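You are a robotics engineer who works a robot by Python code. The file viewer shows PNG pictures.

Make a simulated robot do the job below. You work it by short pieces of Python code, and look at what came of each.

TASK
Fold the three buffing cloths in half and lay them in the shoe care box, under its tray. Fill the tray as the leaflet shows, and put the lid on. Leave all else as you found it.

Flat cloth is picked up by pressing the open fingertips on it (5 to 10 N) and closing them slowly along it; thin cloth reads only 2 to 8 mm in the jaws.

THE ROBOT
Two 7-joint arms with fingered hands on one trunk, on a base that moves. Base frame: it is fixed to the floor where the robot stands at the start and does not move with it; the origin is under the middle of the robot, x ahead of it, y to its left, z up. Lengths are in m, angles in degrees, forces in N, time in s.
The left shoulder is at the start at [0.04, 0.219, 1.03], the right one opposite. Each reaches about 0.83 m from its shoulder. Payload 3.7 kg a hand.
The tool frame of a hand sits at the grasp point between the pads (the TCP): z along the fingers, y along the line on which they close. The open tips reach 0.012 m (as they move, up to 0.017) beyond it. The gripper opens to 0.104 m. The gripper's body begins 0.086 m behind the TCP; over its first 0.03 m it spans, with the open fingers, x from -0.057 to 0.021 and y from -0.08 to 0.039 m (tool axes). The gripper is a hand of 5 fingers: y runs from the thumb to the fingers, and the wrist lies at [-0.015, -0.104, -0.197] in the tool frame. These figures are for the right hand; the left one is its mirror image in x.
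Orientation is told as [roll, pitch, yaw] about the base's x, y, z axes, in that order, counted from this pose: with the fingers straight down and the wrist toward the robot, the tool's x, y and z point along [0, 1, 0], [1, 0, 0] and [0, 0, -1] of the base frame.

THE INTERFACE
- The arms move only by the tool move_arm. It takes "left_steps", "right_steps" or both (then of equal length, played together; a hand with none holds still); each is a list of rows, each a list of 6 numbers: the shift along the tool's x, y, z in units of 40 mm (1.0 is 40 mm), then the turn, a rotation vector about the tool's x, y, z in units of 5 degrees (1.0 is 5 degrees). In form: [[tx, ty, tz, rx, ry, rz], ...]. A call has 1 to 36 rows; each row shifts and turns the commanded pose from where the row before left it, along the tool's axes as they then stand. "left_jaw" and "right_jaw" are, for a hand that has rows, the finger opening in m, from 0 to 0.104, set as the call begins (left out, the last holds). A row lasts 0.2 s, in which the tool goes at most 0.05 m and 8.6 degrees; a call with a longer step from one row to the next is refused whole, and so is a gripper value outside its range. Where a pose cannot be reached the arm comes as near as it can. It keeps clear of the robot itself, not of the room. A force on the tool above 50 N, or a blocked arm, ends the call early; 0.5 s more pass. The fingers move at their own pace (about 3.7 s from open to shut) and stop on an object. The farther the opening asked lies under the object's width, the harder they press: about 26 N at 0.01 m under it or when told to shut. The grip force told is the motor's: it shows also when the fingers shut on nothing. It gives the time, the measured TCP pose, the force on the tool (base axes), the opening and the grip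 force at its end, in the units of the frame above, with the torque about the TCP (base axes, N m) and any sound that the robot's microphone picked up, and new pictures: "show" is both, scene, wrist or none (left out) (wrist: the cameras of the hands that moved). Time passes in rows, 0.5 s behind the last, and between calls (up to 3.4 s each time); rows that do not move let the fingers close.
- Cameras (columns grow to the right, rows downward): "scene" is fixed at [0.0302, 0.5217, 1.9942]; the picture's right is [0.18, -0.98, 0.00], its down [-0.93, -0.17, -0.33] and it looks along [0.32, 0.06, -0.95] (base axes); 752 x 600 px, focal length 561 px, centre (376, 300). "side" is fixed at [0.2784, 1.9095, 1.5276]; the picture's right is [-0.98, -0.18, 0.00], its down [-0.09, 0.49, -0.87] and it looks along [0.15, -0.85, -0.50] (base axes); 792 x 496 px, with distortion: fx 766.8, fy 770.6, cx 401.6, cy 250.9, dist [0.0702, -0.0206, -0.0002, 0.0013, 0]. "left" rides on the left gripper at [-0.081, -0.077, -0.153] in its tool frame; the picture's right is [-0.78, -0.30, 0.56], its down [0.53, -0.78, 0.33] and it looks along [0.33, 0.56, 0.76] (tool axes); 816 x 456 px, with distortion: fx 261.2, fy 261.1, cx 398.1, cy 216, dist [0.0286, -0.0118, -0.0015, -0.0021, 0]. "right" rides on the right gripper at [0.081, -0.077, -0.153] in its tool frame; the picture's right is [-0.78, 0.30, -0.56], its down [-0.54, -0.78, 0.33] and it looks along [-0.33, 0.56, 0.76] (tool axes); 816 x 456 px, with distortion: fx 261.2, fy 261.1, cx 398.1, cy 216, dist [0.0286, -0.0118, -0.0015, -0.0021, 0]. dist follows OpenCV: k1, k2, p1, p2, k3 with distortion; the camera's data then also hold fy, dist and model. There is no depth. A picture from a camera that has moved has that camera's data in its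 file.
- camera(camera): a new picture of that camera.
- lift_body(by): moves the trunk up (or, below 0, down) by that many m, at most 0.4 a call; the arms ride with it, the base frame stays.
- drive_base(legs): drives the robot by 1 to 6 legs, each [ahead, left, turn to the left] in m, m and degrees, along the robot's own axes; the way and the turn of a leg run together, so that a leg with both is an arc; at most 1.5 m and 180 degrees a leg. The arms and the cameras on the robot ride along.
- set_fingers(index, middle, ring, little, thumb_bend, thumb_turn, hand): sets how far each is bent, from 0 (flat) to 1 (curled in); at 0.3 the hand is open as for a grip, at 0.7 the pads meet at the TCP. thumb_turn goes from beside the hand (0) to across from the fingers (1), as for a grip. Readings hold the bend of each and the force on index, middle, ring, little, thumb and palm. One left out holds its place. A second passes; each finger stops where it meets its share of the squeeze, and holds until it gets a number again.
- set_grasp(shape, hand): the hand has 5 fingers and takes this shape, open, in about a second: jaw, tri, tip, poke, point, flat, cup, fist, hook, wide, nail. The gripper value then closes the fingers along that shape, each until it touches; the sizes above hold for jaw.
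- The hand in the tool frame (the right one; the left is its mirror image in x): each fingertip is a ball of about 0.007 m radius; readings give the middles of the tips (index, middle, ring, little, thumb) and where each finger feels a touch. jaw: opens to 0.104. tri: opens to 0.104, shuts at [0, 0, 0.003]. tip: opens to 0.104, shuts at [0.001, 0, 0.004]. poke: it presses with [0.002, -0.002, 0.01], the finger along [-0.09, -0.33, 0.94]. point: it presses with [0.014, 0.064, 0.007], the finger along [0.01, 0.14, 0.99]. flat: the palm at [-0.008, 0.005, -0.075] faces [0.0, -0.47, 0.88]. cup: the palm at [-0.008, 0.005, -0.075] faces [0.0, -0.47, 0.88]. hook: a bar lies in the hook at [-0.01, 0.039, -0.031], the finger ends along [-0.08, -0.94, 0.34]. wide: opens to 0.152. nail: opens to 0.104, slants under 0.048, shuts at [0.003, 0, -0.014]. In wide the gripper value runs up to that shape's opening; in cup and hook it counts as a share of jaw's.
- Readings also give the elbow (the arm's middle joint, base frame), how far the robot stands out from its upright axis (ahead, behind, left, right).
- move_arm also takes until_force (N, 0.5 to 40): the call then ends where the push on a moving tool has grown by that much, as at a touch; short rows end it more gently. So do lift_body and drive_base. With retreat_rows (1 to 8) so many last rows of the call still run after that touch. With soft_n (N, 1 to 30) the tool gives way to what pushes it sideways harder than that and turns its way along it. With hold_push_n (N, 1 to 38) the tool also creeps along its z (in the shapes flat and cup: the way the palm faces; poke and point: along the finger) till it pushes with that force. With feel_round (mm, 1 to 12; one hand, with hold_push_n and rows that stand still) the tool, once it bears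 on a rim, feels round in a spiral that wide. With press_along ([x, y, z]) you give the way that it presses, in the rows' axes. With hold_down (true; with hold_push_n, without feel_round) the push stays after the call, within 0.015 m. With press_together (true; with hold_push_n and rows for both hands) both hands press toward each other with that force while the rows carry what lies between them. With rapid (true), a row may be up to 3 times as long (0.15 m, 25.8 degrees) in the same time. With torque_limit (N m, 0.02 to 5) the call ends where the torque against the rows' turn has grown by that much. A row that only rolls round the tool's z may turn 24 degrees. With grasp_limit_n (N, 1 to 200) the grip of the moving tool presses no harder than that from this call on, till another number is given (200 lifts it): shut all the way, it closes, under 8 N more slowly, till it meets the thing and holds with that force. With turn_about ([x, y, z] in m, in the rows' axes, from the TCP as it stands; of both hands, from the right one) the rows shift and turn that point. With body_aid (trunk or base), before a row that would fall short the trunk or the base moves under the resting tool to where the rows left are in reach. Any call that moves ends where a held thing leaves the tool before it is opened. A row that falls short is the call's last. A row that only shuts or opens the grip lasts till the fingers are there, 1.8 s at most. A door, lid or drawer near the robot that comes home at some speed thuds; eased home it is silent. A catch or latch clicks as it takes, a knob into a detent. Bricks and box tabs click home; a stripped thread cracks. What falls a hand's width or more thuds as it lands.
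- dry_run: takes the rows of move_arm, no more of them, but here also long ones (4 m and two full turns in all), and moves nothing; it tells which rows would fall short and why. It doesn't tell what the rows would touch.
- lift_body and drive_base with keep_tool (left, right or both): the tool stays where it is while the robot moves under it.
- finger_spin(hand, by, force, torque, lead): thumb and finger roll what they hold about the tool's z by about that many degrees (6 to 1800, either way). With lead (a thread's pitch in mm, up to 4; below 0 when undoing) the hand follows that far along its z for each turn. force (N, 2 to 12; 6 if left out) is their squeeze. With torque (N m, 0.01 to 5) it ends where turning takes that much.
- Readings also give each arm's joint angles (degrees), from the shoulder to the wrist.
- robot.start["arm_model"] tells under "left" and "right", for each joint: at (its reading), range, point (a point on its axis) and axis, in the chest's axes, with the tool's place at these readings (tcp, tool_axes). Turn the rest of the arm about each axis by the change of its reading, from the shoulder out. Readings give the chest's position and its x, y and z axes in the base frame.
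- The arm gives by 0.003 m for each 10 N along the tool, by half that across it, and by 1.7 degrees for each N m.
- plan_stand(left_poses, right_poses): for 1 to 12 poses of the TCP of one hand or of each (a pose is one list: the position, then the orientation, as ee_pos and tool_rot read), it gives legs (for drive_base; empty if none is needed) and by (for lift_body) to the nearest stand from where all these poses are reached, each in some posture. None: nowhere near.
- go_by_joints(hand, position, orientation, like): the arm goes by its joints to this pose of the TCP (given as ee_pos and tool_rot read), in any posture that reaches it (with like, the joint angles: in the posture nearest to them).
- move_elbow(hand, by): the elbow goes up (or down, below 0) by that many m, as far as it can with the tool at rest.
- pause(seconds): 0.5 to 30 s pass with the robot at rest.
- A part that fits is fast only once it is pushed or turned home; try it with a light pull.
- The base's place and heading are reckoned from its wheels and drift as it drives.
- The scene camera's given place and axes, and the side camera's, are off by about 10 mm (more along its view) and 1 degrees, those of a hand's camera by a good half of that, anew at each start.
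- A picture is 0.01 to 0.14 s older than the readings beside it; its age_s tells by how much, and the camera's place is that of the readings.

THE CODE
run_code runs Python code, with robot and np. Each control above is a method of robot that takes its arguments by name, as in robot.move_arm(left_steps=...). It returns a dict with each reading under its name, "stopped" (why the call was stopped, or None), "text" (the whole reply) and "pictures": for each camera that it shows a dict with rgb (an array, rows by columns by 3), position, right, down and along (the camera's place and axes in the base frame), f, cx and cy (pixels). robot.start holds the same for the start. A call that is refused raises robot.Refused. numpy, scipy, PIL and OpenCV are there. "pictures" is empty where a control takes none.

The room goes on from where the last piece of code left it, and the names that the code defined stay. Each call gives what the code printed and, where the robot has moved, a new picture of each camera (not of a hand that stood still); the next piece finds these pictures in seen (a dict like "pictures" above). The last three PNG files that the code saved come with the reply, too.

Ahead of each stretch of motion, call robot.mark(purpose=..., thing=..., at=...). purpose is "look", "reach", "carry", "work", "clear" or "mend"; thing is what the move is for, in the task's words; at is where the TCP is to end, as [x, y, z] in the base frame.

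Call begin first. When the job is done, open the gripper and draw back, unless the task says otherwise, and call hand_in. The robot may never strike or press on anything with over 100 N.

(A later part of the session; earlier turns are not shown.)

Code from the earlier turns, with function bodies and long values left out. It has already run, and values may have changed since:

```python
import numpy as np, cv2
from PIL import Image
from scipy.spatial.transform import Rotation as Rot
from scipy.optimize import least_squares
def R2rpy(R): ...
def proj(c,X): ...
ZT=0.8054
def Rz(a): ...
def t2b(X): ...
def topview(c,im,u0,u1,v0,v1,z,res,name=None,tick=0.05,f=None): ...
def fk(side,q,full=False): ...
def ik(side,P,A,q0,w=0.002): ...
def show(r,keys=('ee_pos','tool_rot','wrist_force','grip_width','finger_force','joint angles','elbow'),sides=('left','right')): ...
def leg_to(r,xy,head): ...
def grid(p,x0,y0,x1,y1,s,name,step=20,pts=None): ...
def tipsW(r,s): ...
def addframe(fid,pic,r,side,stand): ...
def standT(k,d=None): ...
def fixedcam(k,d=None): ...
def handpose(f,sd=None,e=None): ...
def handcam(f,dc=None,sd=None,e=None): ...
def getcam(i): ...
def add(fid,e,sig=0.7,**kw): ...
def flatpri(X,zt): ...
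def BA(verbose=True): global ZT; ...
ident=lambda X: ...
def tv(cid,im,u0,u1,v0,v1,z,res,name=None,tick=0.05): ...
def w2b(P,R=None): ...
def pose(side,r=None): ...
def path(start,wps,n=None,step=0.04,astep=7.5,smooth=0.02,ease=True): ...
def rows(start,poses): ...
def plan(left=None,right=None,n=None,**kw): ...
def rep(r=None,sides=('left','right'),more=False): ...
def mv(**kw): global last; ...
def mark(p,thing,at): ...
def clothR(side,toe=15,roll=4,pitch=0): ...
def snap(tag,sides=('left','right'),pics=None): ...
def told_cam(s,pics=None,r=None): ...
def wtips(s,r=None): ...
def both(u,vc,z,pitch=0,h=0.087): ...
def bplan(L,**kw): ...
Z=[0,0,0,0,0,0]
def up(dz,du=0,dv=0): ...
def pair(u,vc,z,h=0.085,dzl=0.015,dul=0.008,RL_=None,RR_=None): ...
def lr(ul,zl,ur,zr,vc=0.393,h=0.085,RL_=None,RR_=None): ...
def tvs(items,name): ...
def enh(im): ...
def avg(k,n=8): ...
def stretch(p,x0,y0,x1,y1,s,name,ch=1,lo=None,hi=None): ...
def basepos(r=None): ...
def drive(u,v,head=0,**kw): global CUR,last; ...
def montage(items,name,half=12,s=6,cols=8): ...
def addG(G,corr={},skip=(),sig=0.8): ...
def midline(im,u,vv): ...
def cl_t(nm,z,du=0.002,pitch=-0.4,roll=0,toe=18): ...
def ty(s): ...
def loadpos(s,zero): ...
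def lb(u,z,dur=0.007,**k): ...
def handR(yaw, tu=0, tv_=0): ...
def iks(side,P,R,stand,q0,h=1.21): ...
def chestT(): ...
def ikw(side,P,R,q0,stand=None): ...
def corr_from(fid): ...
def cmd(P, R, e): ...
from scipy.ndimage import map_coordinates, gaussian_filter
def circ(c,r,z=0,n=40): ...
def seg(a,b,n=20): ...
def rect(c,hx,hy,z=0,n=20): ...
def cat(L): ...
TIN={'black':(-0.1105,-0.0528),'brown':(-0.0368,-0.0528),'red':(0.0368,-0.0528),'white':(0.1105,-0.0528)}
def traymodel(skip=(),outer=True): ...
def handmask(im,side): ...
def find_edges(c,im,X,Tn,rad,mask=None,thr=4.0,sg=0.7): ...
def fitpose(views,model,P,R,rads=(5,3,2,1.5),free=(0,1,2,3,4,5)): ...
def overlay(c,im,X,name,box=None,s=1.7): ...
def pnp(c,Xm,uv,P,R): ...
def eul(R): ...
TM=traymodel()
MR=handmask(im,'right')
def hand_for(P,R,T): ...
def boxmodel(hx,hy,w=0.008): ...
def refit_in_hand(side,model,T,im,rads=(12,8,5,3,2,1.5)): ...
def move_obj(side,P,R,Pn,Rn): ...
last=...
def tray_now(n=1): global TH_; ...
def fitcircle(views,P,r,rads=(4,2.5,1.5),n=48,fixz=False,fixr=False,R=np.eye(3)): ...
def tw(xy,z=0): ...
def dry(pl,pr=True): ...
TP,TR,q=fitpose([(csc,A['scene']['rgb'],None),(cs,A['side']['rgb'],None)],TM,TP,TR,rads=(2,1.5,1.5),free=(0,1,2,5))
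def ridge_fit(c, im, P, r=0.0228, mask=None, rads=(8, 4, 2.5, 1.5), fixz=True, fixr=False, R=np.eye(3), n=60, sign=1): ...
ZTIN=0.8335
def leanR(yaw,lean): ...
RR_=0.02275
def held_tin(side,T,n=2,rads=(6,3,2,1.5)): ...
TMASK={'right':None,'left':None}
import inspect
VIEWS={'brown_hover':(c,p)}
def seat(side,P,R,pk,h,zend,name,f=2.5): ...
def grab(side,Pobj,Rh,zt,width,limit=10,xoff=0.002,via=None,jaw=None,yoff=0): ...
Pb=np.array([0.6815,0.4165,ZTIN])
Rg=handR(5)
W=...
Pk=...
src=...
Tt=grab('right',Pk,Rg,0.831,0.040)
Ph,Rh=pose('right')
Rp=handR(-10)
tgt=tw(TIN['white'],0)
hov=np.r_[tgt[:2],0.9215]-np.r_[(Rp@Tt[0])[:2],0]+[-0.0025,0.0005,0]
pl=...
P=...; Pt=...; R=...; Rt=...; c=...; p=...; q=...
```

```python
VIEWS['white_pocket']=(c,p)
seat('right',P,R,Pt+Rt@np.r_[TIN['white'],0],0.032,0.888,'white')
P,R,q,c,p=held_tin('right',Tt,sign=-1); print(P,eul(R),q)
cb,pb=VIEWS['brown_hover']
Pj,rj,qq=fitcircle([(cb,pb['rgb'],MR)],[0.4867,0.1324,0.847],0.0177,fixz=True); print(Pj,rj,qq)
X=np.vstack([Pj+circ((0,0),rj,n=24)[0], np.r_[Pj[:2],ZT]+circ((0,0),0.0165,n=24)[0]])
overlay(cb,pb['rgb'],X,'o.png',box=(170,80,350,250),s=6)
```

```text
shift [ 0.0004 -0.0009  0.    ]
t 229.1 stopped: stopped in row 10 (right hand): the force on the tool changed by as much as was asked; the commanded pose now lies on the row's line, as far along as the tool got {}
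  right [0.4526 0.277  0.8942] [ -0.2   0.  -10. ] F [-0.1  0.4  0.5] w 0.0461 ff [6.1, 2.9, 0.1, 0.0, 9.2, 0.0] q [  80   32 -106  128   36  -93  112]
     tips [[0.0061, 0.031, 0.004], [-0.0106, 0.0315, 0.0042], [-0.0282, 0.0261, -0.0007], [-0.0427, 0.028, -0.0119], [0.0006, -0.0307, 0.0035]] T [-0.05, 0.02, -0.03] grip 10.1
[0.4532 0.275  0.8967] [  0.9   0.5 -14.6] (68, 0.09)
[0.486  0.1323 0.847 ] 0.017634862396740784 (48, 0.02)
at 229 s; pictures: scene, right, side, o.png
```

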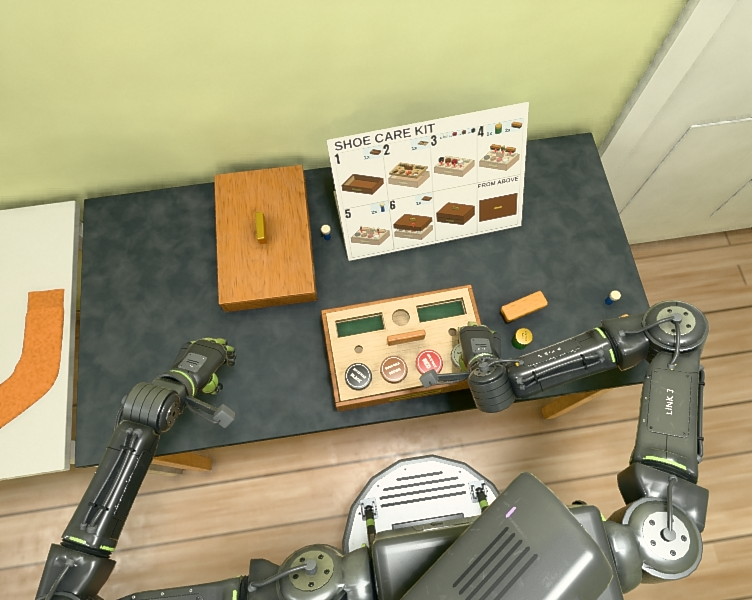

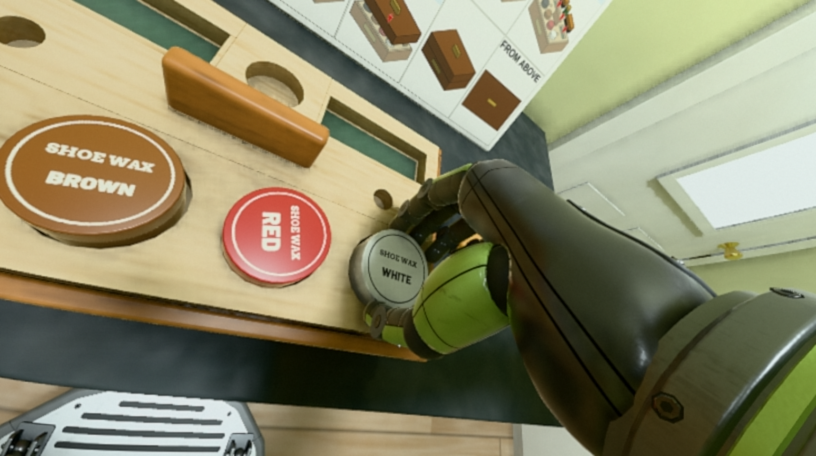

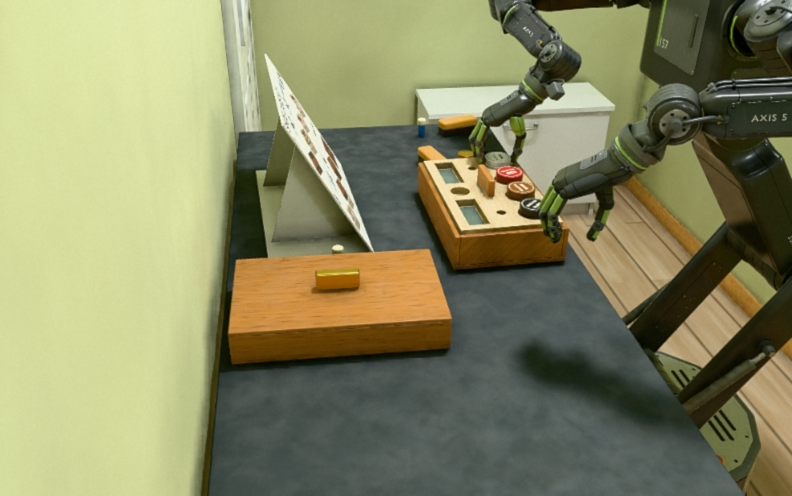

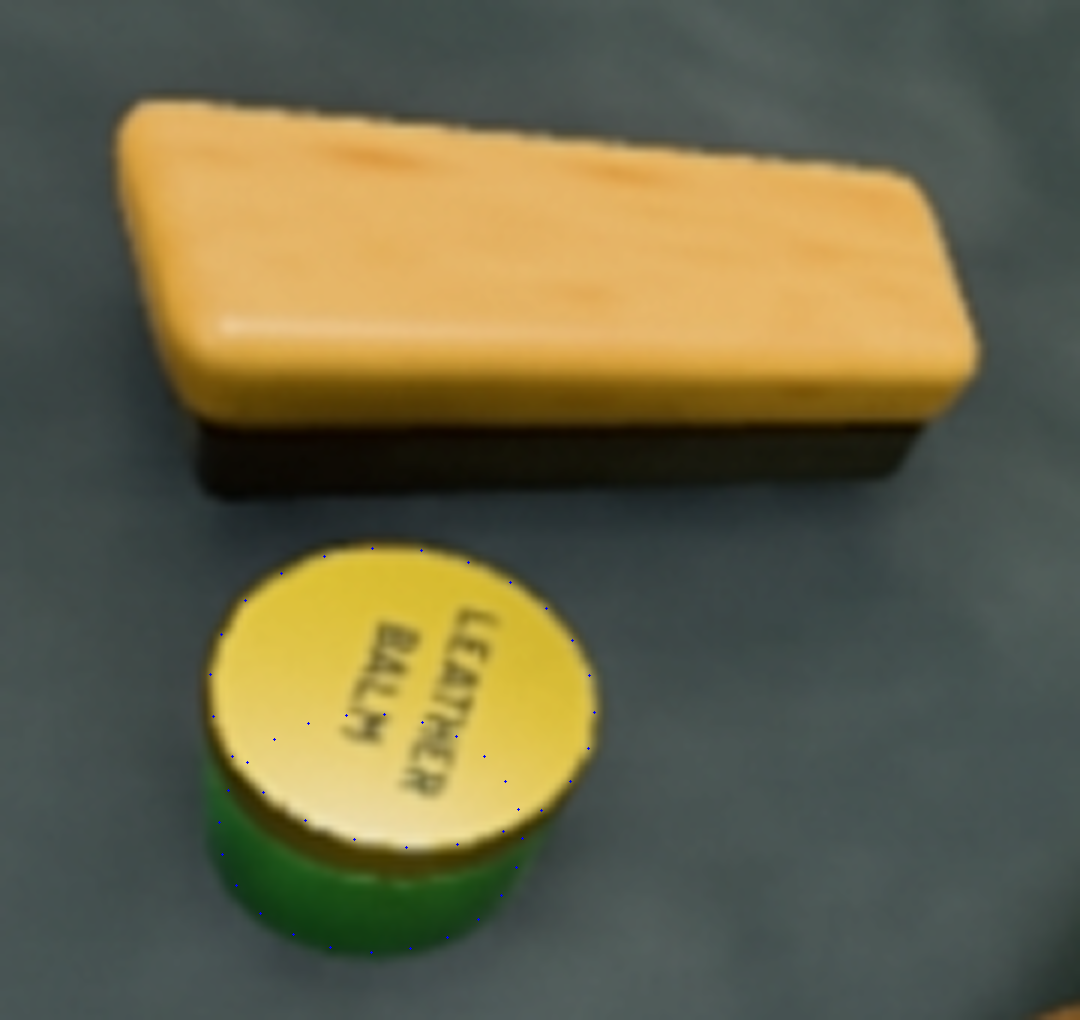

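```python
Ph,Rh=pose('right'); Rg=handR(-15)
g=np.r_[Pj[:2],0.839]+Rg@[0.002,0,0]
W=[(Ph+[0,0,0.04],Rh),(np.array([0.478,0.17,0.935]),Rg),(np.r_[g[:2],0.905],Rg),(np.r_[g[:2],0.875],Rg)]
if dry(plan(right=W+[(g,Rg)])):
    mark('clear','white polish tin',Ph+[0,0,0.04])
    mv(right_steps=[Z]*2,right_jaw=0.058); rep(sides=['right'])
    mark('reach','balm jar',g)
    mv(**plan(right=W,step=0.035,smooth=0.015)); rep(sides=['right'])
    p=avg('right',2); c=told_cam('right',{'right':p}); VIEWS['balm_hover']=(c,p)
    Pk,rk,qq=fitcircle([(c,p['rgb'],MR)],Pj,rj,fixz=True,rads=(5,3,2,1.5)); print(Pk,rk,qq)
    overlay(c,p['rgb'],Pk+circ((0,0),rk,n=24)[0],'o.png',box=(250,130,560,380),s=3)
```

```text
every row is in reach
t 230.3 stopped: None {}
  right [0.4519 0.2759 0.8945] [ -0.2   0.  -10.1] F [0.4 0.2 0. ] w 0.0575 ff [0.0, 0.1, 0.0, 0.1, 0.1, 0.0] q [  80   32 -106  128   36  -93  112]
t 232.7 stopped: None {}
  right [0.4868 0.1343 0.8747] [ -0.2   0.2 -14.8] F [0.3 0.1 0.1] w 0.0579 ff [0.1, 0.0, 0.0, 0.1, 0.0, 0.0] q [  79   58 -107  126   31  -75   98]
[0.4867 0.1331 0.847 ] 0.017797652999183566 (15, 0.14)
at 233 s; pictures: scene, right, side, o.png
```

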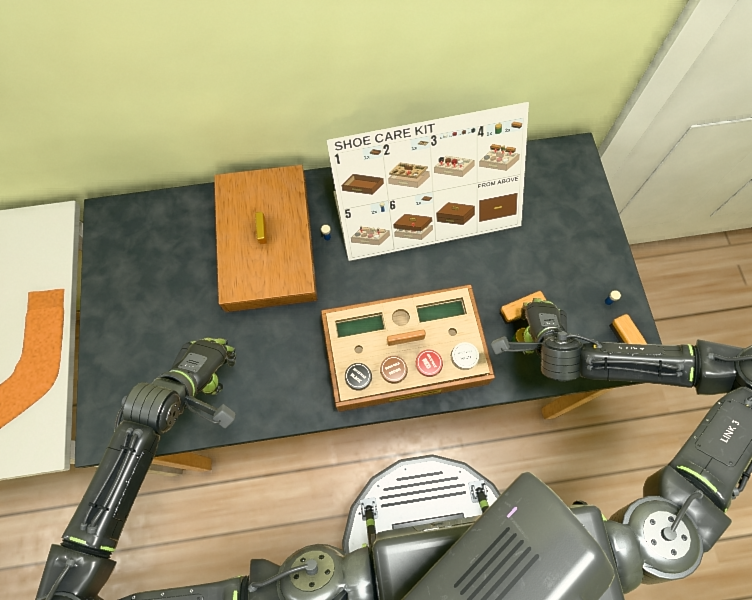

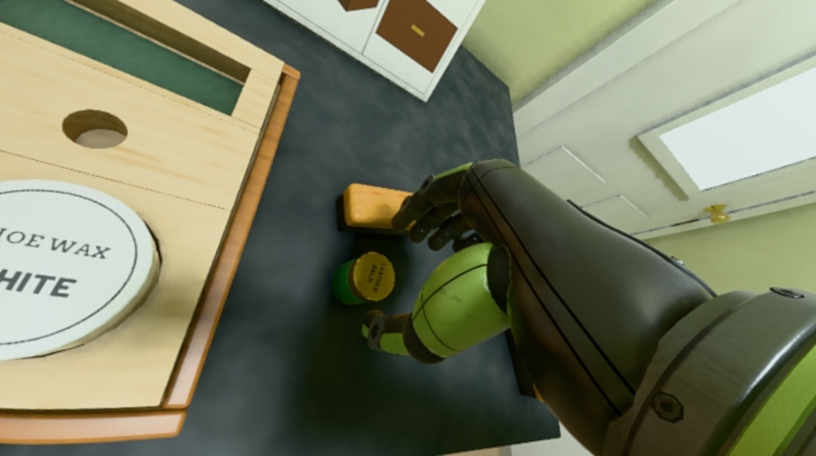

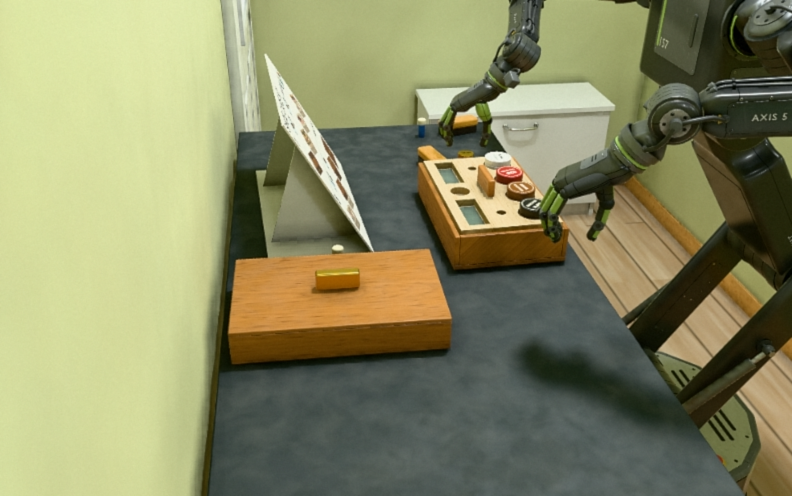

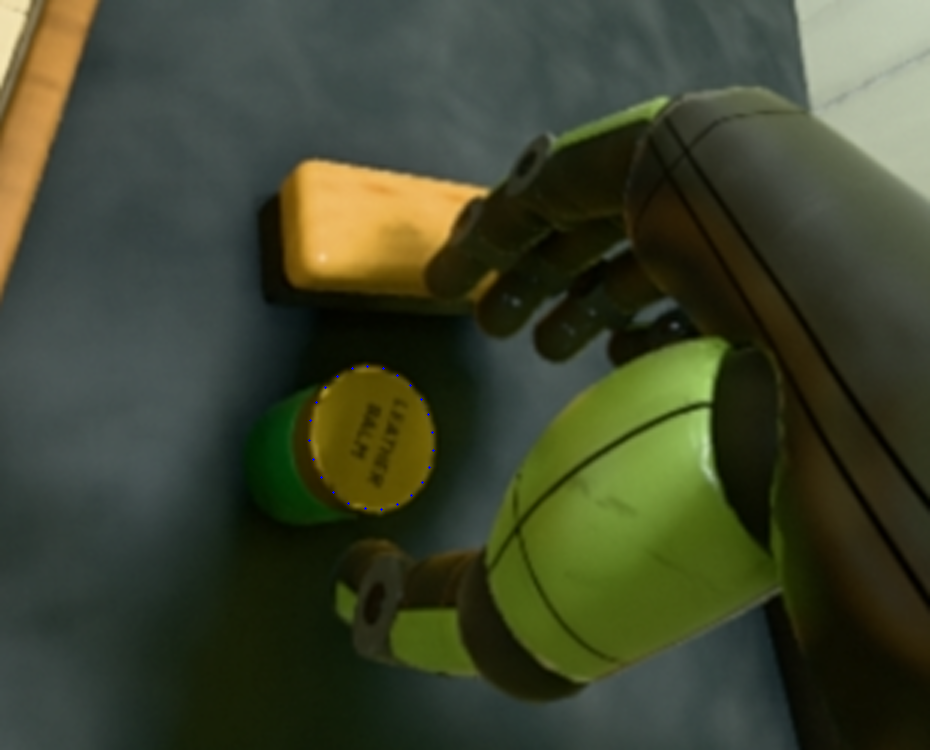

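```python
Pk=(Pk+Pj)/2
Tj=grab('right',Pk,Rg,0.839,0.024,jaw=0.047)
Ph,Rh=pose('right')
Rp=handR(-8); tgt=tw((0,0.0555),0); hov=np.r_[tgt[:2],0.9295]-np.r_[(Rp@Tj[0])[:2],0]+[-0.001,0,0]
mark('carry','balm jar',np.r_[hov[:2],0.902])
pl=plan(right=[(Ph+[0,0,0.06],Rh),(Ph+[0.02,0.03,0.115],Rh),(hov+[0,-0.03,0.022],Rp),(hov+[0,0,0.012],Rp),(hov,Rp)],step=0.04,smooth=0.012)
def held_round(side,T,r,n=2,rads=(5,3,2,1.5),tilt=True):
    p=avg(side,n); c=told_cam(side,{side:p}); Ph,Rh=pose(side); P=Ph+Rh@T[0]; R=Rh@T[1]; Pp=P.copy()
    U,Tn=circ((0,0),r,n=60)
    for rad in rads:
        q,nn,ok=find_edges(c,p['rgb'],P+U@R.T,Tn@R.T,rad,TMASK[side])
        def f(v):
            Rn=Rot.from_rotvec(R@np.r_[v[3:],0]).as_matrix()@R
            return np.r_[((proj(c,P+v[:3]+U@Rn.T)-q)*nn).sum(1)[ok],((P+v[:3]-Pp)@Rh[:,2])/0.001*0.5,v[3:]/(0.03 if tilt else 0.001)*0.3]
        so=least_squares(f,np.zeros(5),loss='cauchy',f_scale=0.2*rad,x_scale=[.002]*3+[.05]*2); v=so.x; P=P+v[:3]; R=Rot.from_rotvec(R@np.r_[v[3:],0]).as_matrix()@R
    return P,R,(int(ok.sum()),round(float(np.median(abs(so.fun))),2)),c,p
if last['right_grip_width']>0.026 and dry(pl):
    mv(**pl); rep(sides=['right'],more=True)
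    P,R,q,c,p=held_round('right',Tj,0.0177); print(P,eul(R),q)
    Pt,Rt,qq=fitpose([(c,p['rgb'],MR)],traymodel(skip=('black','brown','red','white','balm')),TP,TR,rads=(6,4,2.5,1.5)); print(Pt,eul(Rt),qq, Pt+Rt@np.r_[0,0.0555,0])
    overlay(c,p['rgb'],np.vstack([P+circ((0,0),0.0177,n=24)[0]@R.T,P+(circ((0,0),0.017,n=24)[0]+[0,0,-0.046])@R.T,Pt+TM[0]@Rt.T]),'o.png',box=(250,170,490,380),s=4.5)
```

```text
t 235.6 stopped: None {}
  right [0.4872 0.1344 0.8391] [ -0.2   0.1 -14.9] F [ 0.4  0.3 -0.1] w 0.03 ff [5.4, 2.7, 0.0, 0.0, 7.4, 0.1] q [  76   56 -110  122   26  -72  102]
     tips [[0.0061, 0.0212, 0.0042], [-0.0115, 0.0221, 0.0039], [-0.0285, 0.0162, 0.0], [-0.0421, 0.0176, -0.0117], [-0.0004, -0.0227, 0.0021]] T [-0.02, -0.02, -0.01] grip 10.3
every row is in reach
t 238.6 stopped: None {}
  right [0.5579 0.3917 0.93  ] [ 0.3  0.  -8.4] F [-0.2  0.1 -0.8] w 0.0285 ff [5.3, 3.0, 0.0, 0.0, 8.1, 0.0] q [ 84  11 -99  96  46 -85 100]
     tips [[0.0061, 0.0212, 0.0042], [-0.0115, 0.0221, 0.0039], [-0.0285, 0.0162, 0.0], [-0.0421, 0.0176, -0.0117], [-0.0001, -0.0235, 0.0025]] T [0.01, -0.04, 0.0] grip 10.5
[0.5599 0.3879 0.9364] [ 4.1 -0.9  6.5] (59, 0.22)
[0.5024 0.3887 0.8792] [  0.6  -0.3 -87.8] (111, 0.19) [0.5578 0.3908 0.8797]
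at 239 s; pictures: scene, right, side, o.png
```

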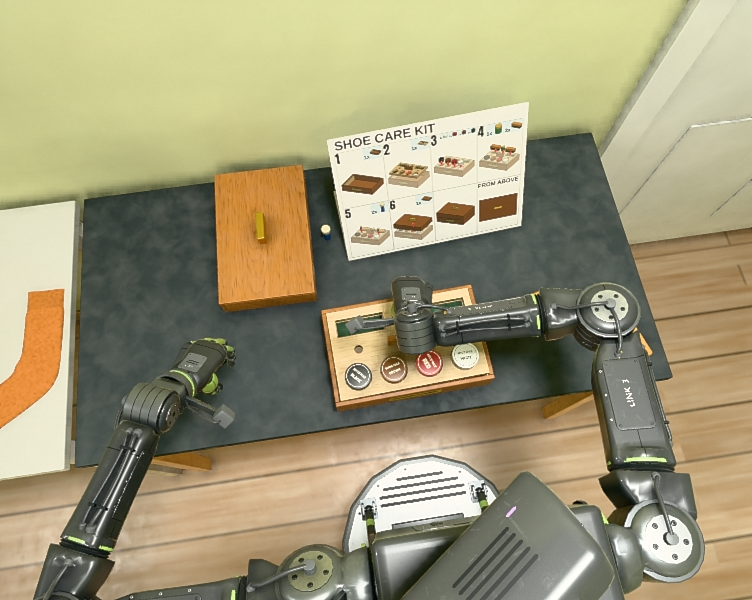

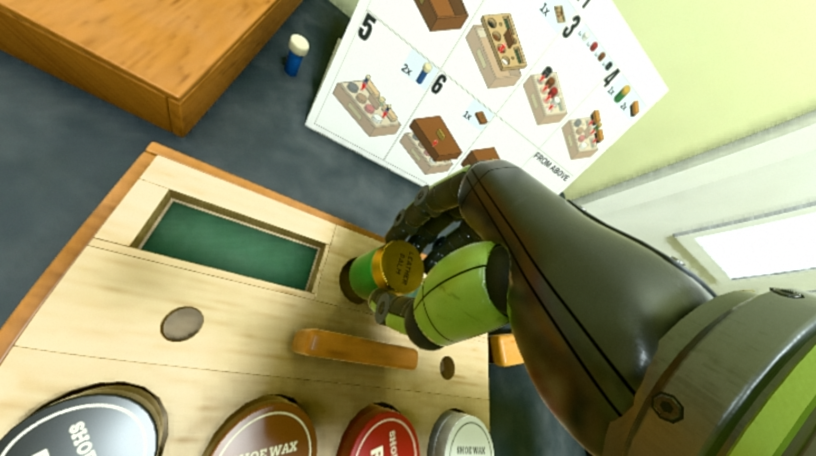

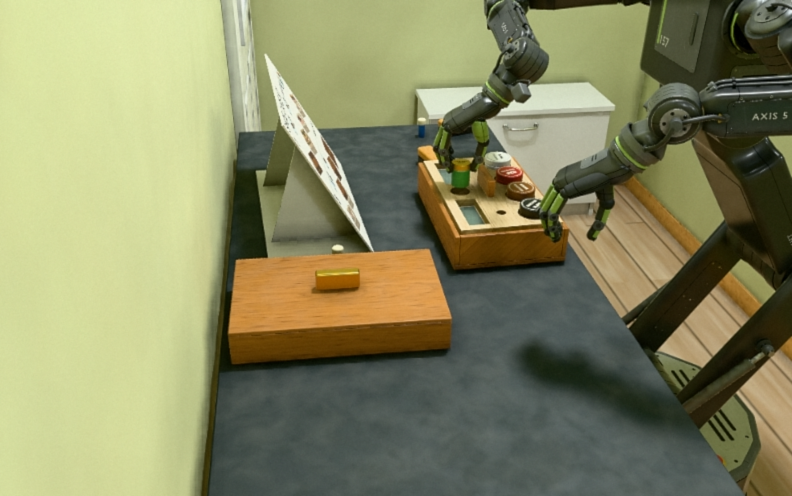

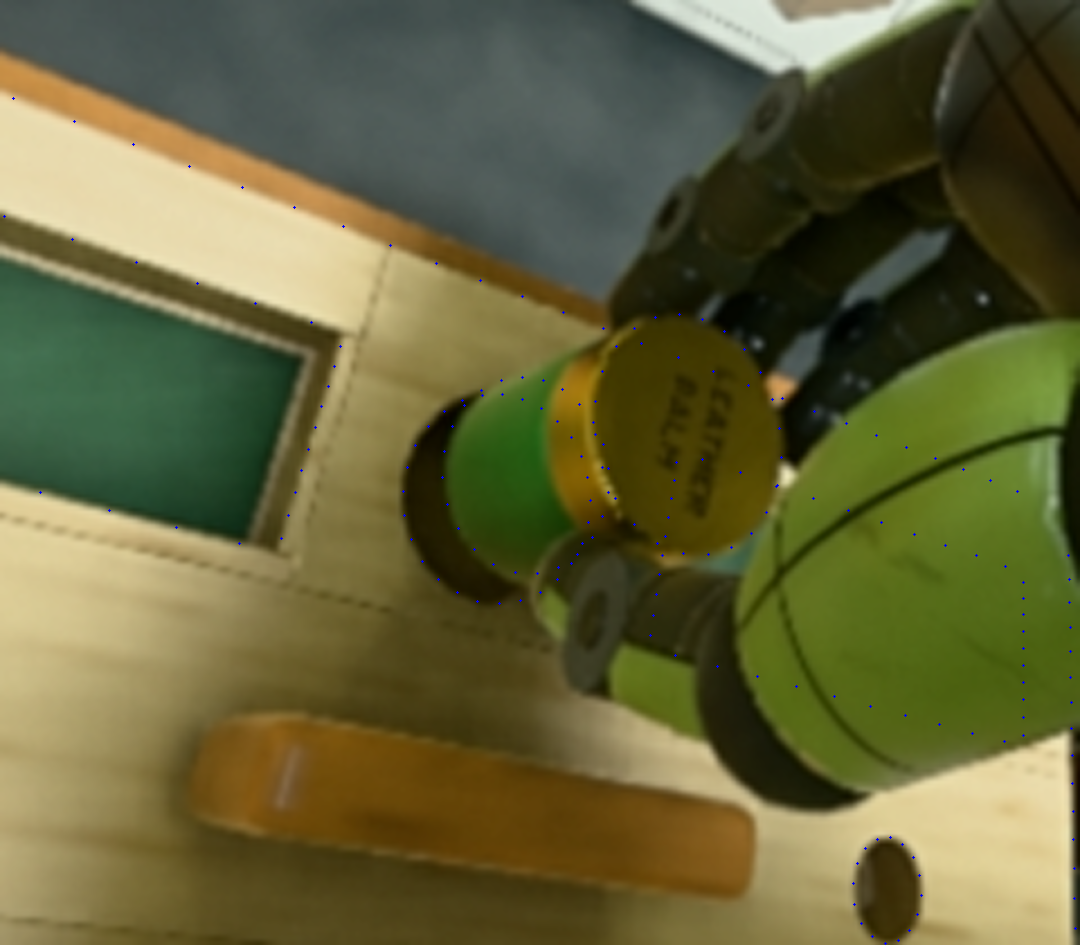

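```python
p=avg('right',6); c=told_cam('right',{'right':p})
def cylmodel(r1,r2,h,camdir,n=48,half=0.15):
    U,Tn=circ((0,0),r1,n=n); U2,T2=circ((0,0),r2,n=n); k=(U2/r2)@camdir>half
    return np.vstack([U,U2[k]+[0,0,-h]]),np.vstack([Tn,T2[k]])
cd=c['pos']-P if 'pos' in c else None
print(c.keys())
```

```text
dict_keys(['R', 't', 'K', 'D'])
at 239 s; pictures: none, as the robot has not moved
```

```python
cd=c['t']-P; cd[2]=0; cd/=np.linalg.norm(cd); print(cd)
Ph,Rh=pose('right'); print('prior',Ph+Rh@Tj[0])
# check the model on the hover picture (jar standing on the table)
ch,ph=VIEWS['balm_hover']
for r2 in (0.0165,0.017,0.0173):
    M=cylmodel(0.0177,r2,0.0458,cd,half=0.3)
    a=fitpose([(ch,ph['rgb'],TMASK['right'])],M,Pk,np.eye(3),rads=(3,2,1.5),free=(0,1,3,4)); print('table',r2,a[0],eul(a[1]),a[2])
    for z in (0.9364,0.938):
        a=fitpose([(c,p['rgb'],TMASK['right'])],M,np.r_[P[:2],z],np.eye(3),rads=(3,2,1.5),free=(0,1,3,4)); print('  held',a[0],eul(a[1]),a[2],'bottom',a[0]-a[1][:,2]*0.0458)
overlay(c,p['rgb'],np.vstack([a[0]+M[0]@a[1].T,Pt+TM[0]@Rt.T]),'o.png',box=(320,220,450,330),s=8)
```

```text
[-0.5593  0.8289  0.    ]
prior [0.5572 0.3899 0.9379]
table 0.0165 [0.4864 0.1331 0.847 ] [0.4 0.9 0. ] (60, 0.3)
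  held [0.5599 0.388  0.9364] [4.  1.3 0.1] (67, 0.24) bottom [0.5588 0.3912 0.8907]
  held [0.5593 0.3889 0.938 ] [3.7 1.4 0.1] (67, 0.26) bottom [0.5582 0.3918 0.8923]
table 0.017 [0.4865 0.133  0.847 ] [-0.2  0.4 -0. ] (61, 0.26)
  held [0.56   0.388  0.9364] [3.3 1.2 0. ] (67, 0.23) bottom [0.559  0.3906 0.8907]
  held [0.5593 0.3888 0.938 ] [3. 1. 0.] (67, 0.26) bottom [0.5585 0.3912 0.8923]
table 0.0173 [0.4865 0.133  0.847 ] [-0.5  0.2 -0. ] (61, 0.25)
  held [0.56   0.3879 0.9364] [2.9 1.2 0. ] (66, 0.17) bottom [0.559  0.3902 0.8907]
  held [0.5593 0.3887 0.938 ] [2.6 0.9 0. ] (66, 0.26) bottom [0.5586 0.3908 0.8923]
at 239 s; pictures: o.png
```

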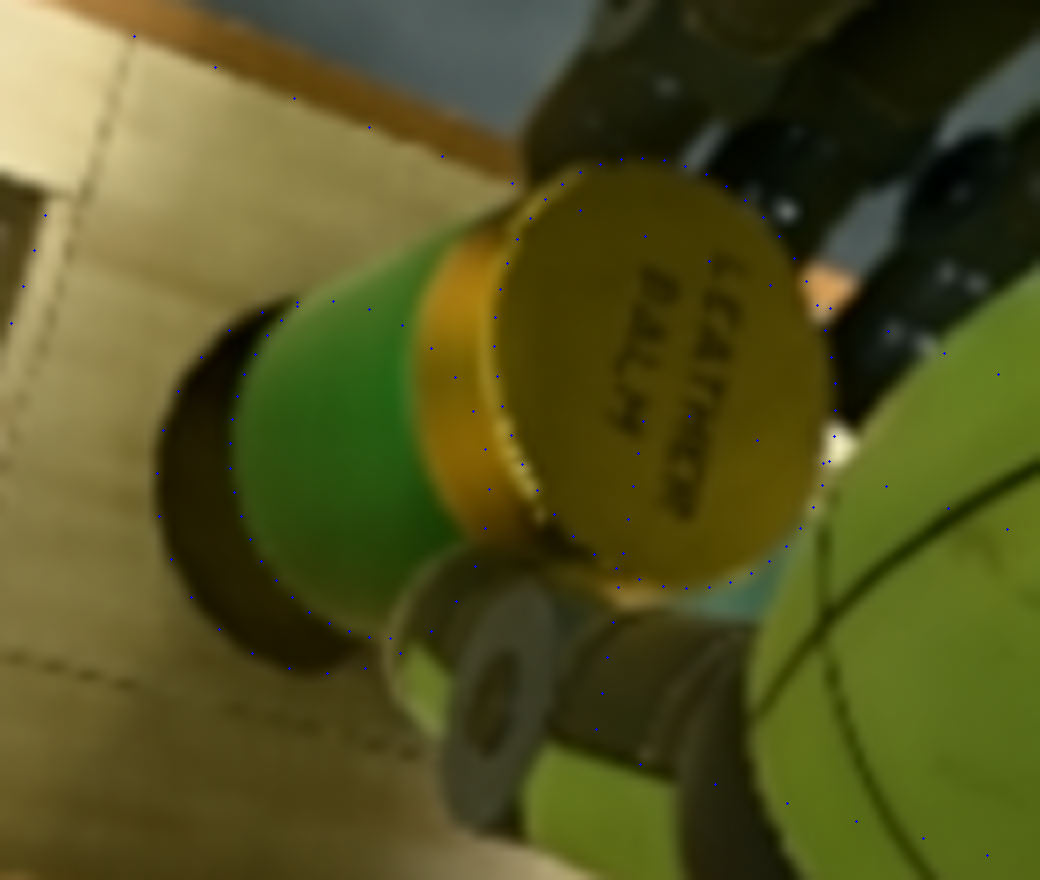

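```python
P=np.array([0.5596,0.3884,0.9372]); R=Rot.from_euler('xyz',[3.2,0.9,0],degrees=True).as_matrix()
pk=Pt+Rt@np.r_[0,0.0555,0]
Ph,Rh=pose('right'); Tj=(Rh.T@(P-Ph),Rh.T@R)
g1=hand_for(np.r_[pk[:2],0.933],np.eye(3),Tj); g2=hand_for(np.r_[pk[:2],0.904],np.eye(3),Tj); print(g1[0],R2rpy(g1[1]),g2[0])
mv(**plan(right=[g1,g2],step=0.005,astep=2,smooth=0.001),until_force=2.5); rep(sides=['right'],more=True)
p=avg('right',3); c=told_cam('right',{'right':p}); P,R,q,_,_=held_round('right',Tj,0.0177); print(P,eul(R),q)
```

```text
[0.5562 0.3937 0.9256] [-2.7362 -1.3537 -8.2905] [0.5562 0.3937 0.8966]
t 241.1 stopped: stopped in row 10 (right hand): the force on the tool changed by as much as was asked; the commanded pose now lies on the row's line, as far along as the tool got {}
  right [0.5567 0.3943 0.9022] [-2.9 -1.6 -8.3] F [-0.2 -0.   0. ] w 0.0287 ff [5.8, 2.9, 0.0, 0.0, 8.3, 0.1] q [  82    8 -102   94   43  -86  100]
     tips [[0.0061, 0.0212, 0.0042], [-0.0115, 0.0221, 0.0039], [-0.0285, 0.0162, 0.0], [-0.0421, 0.0176, -0.0117], [-0.0007, -0.0223, 0.0025]] T [0.01, -0.03, -0.01] grip 10.1
[0.5586 0.3906 0.9087] [ 0.1 -2.   0. ] (59, 0.18)
at 241 s; pictures: scene, right, side
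```

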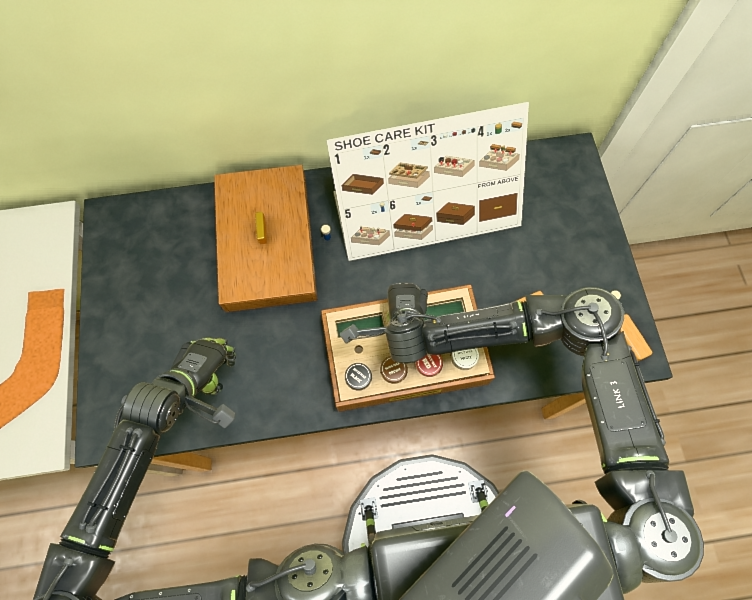

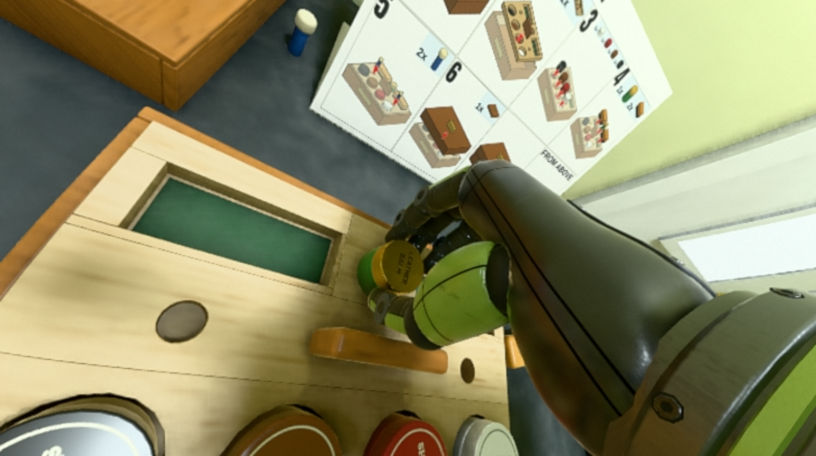

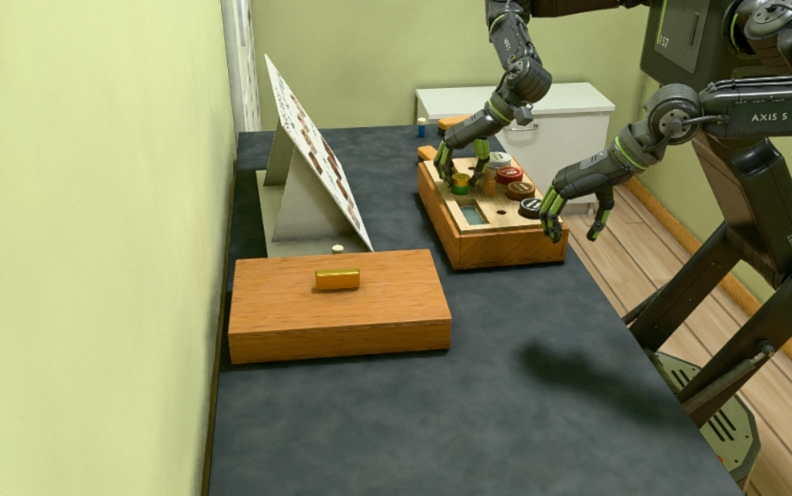

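```python
from scipy.spatial import ConvexHull
_k=np.arange(200)+.5; _ph=np.arccos(1-2*_k/200); _th=np.pi*(1+5**.5)*_k
SPH=np.vstack([np.c_[np.cos(_th)*np.sin(_ph),np.sin(_th)*np.sin(_ph),np.cos(_ph)],np.eye(3),-np.eye(3)])
def rbox(L,W,z0,z1,rr):
    C=np.array([[a*(L/2-rr),b*(W/2-rr),z] for a in(-1,1) for b in(-1,1) for z in(z0+rr,z1-rr)])
    return (C[:,None]+rr*SPH[None]).reshape(-1,3)
def undist(c,uv): 
    return cv2.undistortPoints(np.array(uv,float).reshape(-1,1,2),c['K'],np.array(c['D'],float)).reshape(-1,2)
def ndc(c,X): Y=(X-c['t'])@c['R']; return Y[:,:2]/Y[:,2:]
def todist(c,xy): return proj(c,c['t']+np.c_[xy,np.ones(len(xy))]@c['R'].T)
def sil_pts(c,X,sp=2.0):
    xy=ndc(c,X); h=xy[ConvexHull(xy).vertices]; h=np.vstack([h,h[:1]]); s=np.r_[0,np.cumsum(np.linalg.norm(np.diff(h,axis=0),axis=1))]
    t=np.arange(0,s[-1],sp/c['K'][0,0]); p=np.c_[np.interp(t,s,h[:,0]),np.interp(t,s,h[:,1])]
    i=np.clip(np.searchsorted(s,t,side='right')-1,0,len(h)-2); d=h[i+1]-h[i]; d/=np.linalg.norm(d,axis=1)[:,None]+1e-15
    return p,np.c_[d[:,1],-d[:,0]]
def sil_edges(c,g,X,rad,mask=None,thr=4,sp=2.0,excl=None):
    # g: scalar picture that is higher inside
    p,n=sil_pts(c,X,sp); f=c['K'][0,0]; s=np.arange(-rad-1,rad+1.01,0.25)
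    pts=(p[:,None]+s[None,:,None]*n[:,None]/f); uv=todist(c,pts.reshape(-1,2)).reshape(len(p),len(s),2)
    pr=map_coordinates(g,[uv[...,1],uv[...,0]],order=1,mode='nearest'); d=pr[:,:-4]-pr[:,4:]; ss=s[2:-2]
    i=np.argmax(d*np.exp(-0.5*(ss/(1.2*rad))**2),1); u0=uv[:,len(s)//2]; H,W=g.shape
    ok=(d[np.arange(len(i)),i]>thr)&(i>0)&(i<len(ss)-1)&(u0[:,0]>3)&(u0[:,0]<W-4)&(u0[:,1]>3)&(u0[:,1]<H-4)
    if mask is not None: ok&=mask[np.clip(u0[:,1].astype(int),0,H-1),np.clip(u0[:,0].astype(int),0,W-1)]
    if excl is not None:
        xy=ndc(c,excl); eq=ConvexHull(xy).equations; ok&=((p@eq[:,:2].T+eq[:,2]).max(1)>1.5/f)
    return (p+ss[i][:,None]*n/f)[ok],n[ok]
def sil_res(c,X,q,n):
    xy=ndc(c,X); eq=ConvexHull(xy).equations
    return (q@eq[:,:2].T+eq[:,2]).max(1)*c['K'][0,0]
def woodimg(im): im=im.astype(float); return gaussian_filter(im[...,0]-0.5*im[...,2],0.6)
def darkimg(im): im=im.astype(float); return -gaussian_filter(im[...,1:].mean(2),0.6)
def brushX(d):
    L,W,hw,rr,Lb,Wb,H=d
    return rbox(L,W,-hw,0,rr),rbox(Lb,Wb,-H,-hw+0.003,0.002)
BD=np.array([0.098,0.035,0.018,0.005,0.092,0.031,0.040])
psc=avg('scene',4)
vs=[(VIEWS['brown_hover'][0],VIEWS['brown_hover'][1]['rgbf'],MR),(VIEWS['balm_hover'][0],VIEWS['balm_hover'][1]['rgbf'],MR)]
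x=np.r_[0.5555,0.1125,np.radians(-75),0,0,BD]
def XX(x,k):
    Wd,Br=brushX(x[5:]); P=np.r_[x[:2]+(x[3:5] if k else 0),ZT+x[11]]; R=Rz(np.degrees(x[2])); return P+Wd@R.T,P+Br@R.T
for rad in (6,4,3,2,1.5):
    E=[]
    for k,(c_,im,mk) in enumerate(vs):
        Wd,Br=XX(x,k); E.append((sil_edges(c_,woodimg(im),Wd,rad,mk),sil_edges(c_,darkimg(im),Br,rad,mk,thr=3,excl=Wd)))
    def f(x):
        o=[]
        for k,(c_,im,mk) in enumerate(vs):
            Wd,Br=XX(x,k); o+=[sil_res(c_,Wd,*E[k][0]),sil_res(c_,Br,*E[k][1])]
        return np.r_[np.concatenate(o),x[3:5]/0.001*0.5,(x[11]-0.040)/0.001*0.5,((x[5]-x[9])-(x[6]-x[10]))/0.002*0.3]
    so=least_squares(f,x,loss='cauchy',f_scale=0.3*rad,x_scale=0.002,diff_step=None); x=so.x
print(x[:2],np.degrees(x[2]),x[3:5],x[5:],len(so.fun),np.median(abs(so.fun)))
def silov(c,im,Xs,name,box,s):
    P_=np.vstack([c['t']+np.c_[sil_pts(c,X,2.5)[0],np.ones(len(sil_pts(c,X,2.5)[0]))]@c['R'].T for X in Xs]); return overlay(c,im,P_,name,box,s)
o1=silov(vs[0][0],VIEWS['brown_hover'][1]['rgb'],XX(x,0),None,(170,80,350,180),6); o2=silov(vs[1][0],VIEWS['balm_hover'][1]['rgb'],XX(x,1),None,(320,160,500,260),6)
Image.fromarray(np.vstack([o1,o2])).save('o.png')
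```

```text
[0.5572 0.1115] -75.17588094929422 [0.0006 0.0004] [0.1002 0.0362 0.0215 0.0067 0.0953 0.0325 0.0406] 328 0.20395524211280186
at 241 s; pictures: o.png
```

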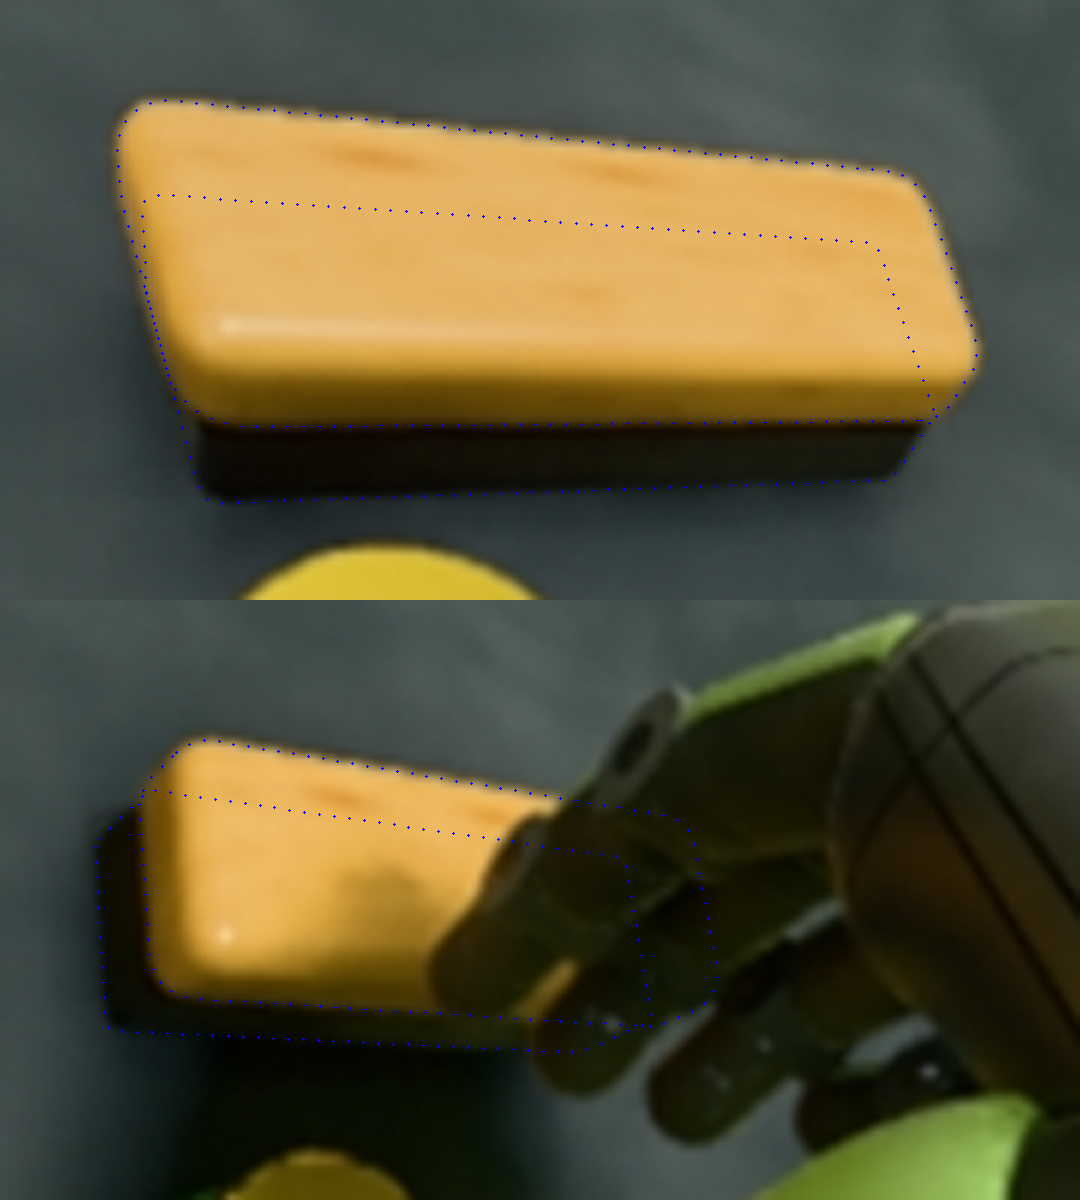

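```python
BD=x[5:].copy(); BW,BB=brushX(BD)
B1=np.r_[x[:2]+x[3:5]/2,ZT+BD[6]]; R1=Rz(np.degrees(x[2]))
def fit_brush(views,P,R,free=(0,1,5),rads=(6,4,2.5,1.5),prior=None,bristle=True):
    P=np.array(P,float); free=list(free)
    ims=[(woodimg(im),darkimg(im)) for c,im,mk in views]
    for rad in rads:
        E=[(sil_edges(c,g[0],P+BW@R.T,rad,mk),sil_edges(c,g[1],P+BB@R.T,rad,mk,thr=3 if bristle else 1e9,excl=P+BW@R.T)) for (c,im,mk),g in zip(views,ims)]
        def f(x):
            v=np.zeros(6); v[free]=x; Rn=Rot.from_rotvec(v[3:]).as_matrix()@R; Pn=P+v[:3]; o=[]
            for (c,im,mk),e in zip(views,E): o+=[sil_res(c,Pn+BW@Rn.T,*e[0]),sil_res(c,Pn+BB@Rn.T,*e[1])]
            if prior is not None: o.append(prior(Pn,Rn))
            return np.concatenate(o)
        so=least_squares(f,np.zeros(len(free)),loss='cauchy',f_scale=0.3*rad,x_scale=np.array([.002]*3+[.03]*3)[free]); v=np.zeros(6); v[free]=so.x
        P=P+v[:3]; R=Rot.from_rotvec(v[3:]).as_matrix()@R
    return P,R,(len(so.fun),round(float(np.median(abs(so.fun))),2))
Ph,Rh=pose('right'); Rg=handR(14.8)
g=np.r_[B1[:2],0.835]+Rg@[0.003,0,0]
W=[(Ph+[0,0,0.035],Rh),(np.array([0.558,0.30,0.94]),None),(np.r_[g[0],g[1]+0.03,0.93],Rg),(np.r_[g[:2],0.90],Rg),(np.r_[g[:2],0.875],Rg)]
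if dry(plan(right=W+[(g,Rg)])):
    mark('clear','balm jar',Ph+[0,0,0.04])
    mv(right_steps=[Z]*2,right_jaw=0.042); rep(sides=['right'])
    mark('reach','brush',g)
    mv(**plan(right=W,step=0.035,smooth=0.012)); rep(sides=['right'])
    p=avg('right',2); c=told_cam('right',{'right':p}); VIEWS['b1_hover']=(c,p)
    Pk,Rk,qq=fit_brush([(c,p['rgbf'],MR)],B1,R1); print(Pk,eul(Rk),qq)
    silov(c,p['rgb'],[Pk+BW@Rk.T,Pk+BB@Rk.T],'o.png',(250,170,500,380),4)
```

```text
every row is in reach
t 242.2 stopped: None {}
  right [0.5575 0.3943 0.9027] [-2.9 -1.7 -8.4] F [ 1.6  0.1 -0.1] w 0.0406 ff [0.0, 0.0, 0.0, 0.1, 1.5, 0.0] q [  82    8 -102   94   43  -86  100]
t 245.2 stopped: None {}
  right [0.5566 0.1142 0.8729] [ 0.1  0.  14.9] F [-0.   0.2  0.2] w 0.0415 ff [0.1, 0.0, 0.0, 0.0, 0.1, 0.1] q [  82   61 -107  108   47  -41   54]
[0.5583 0.1127 0.8416] [  0.    0.  -75.5] (109, 0.2)
at 245 s; pictures: scene, right, side, o.png
```

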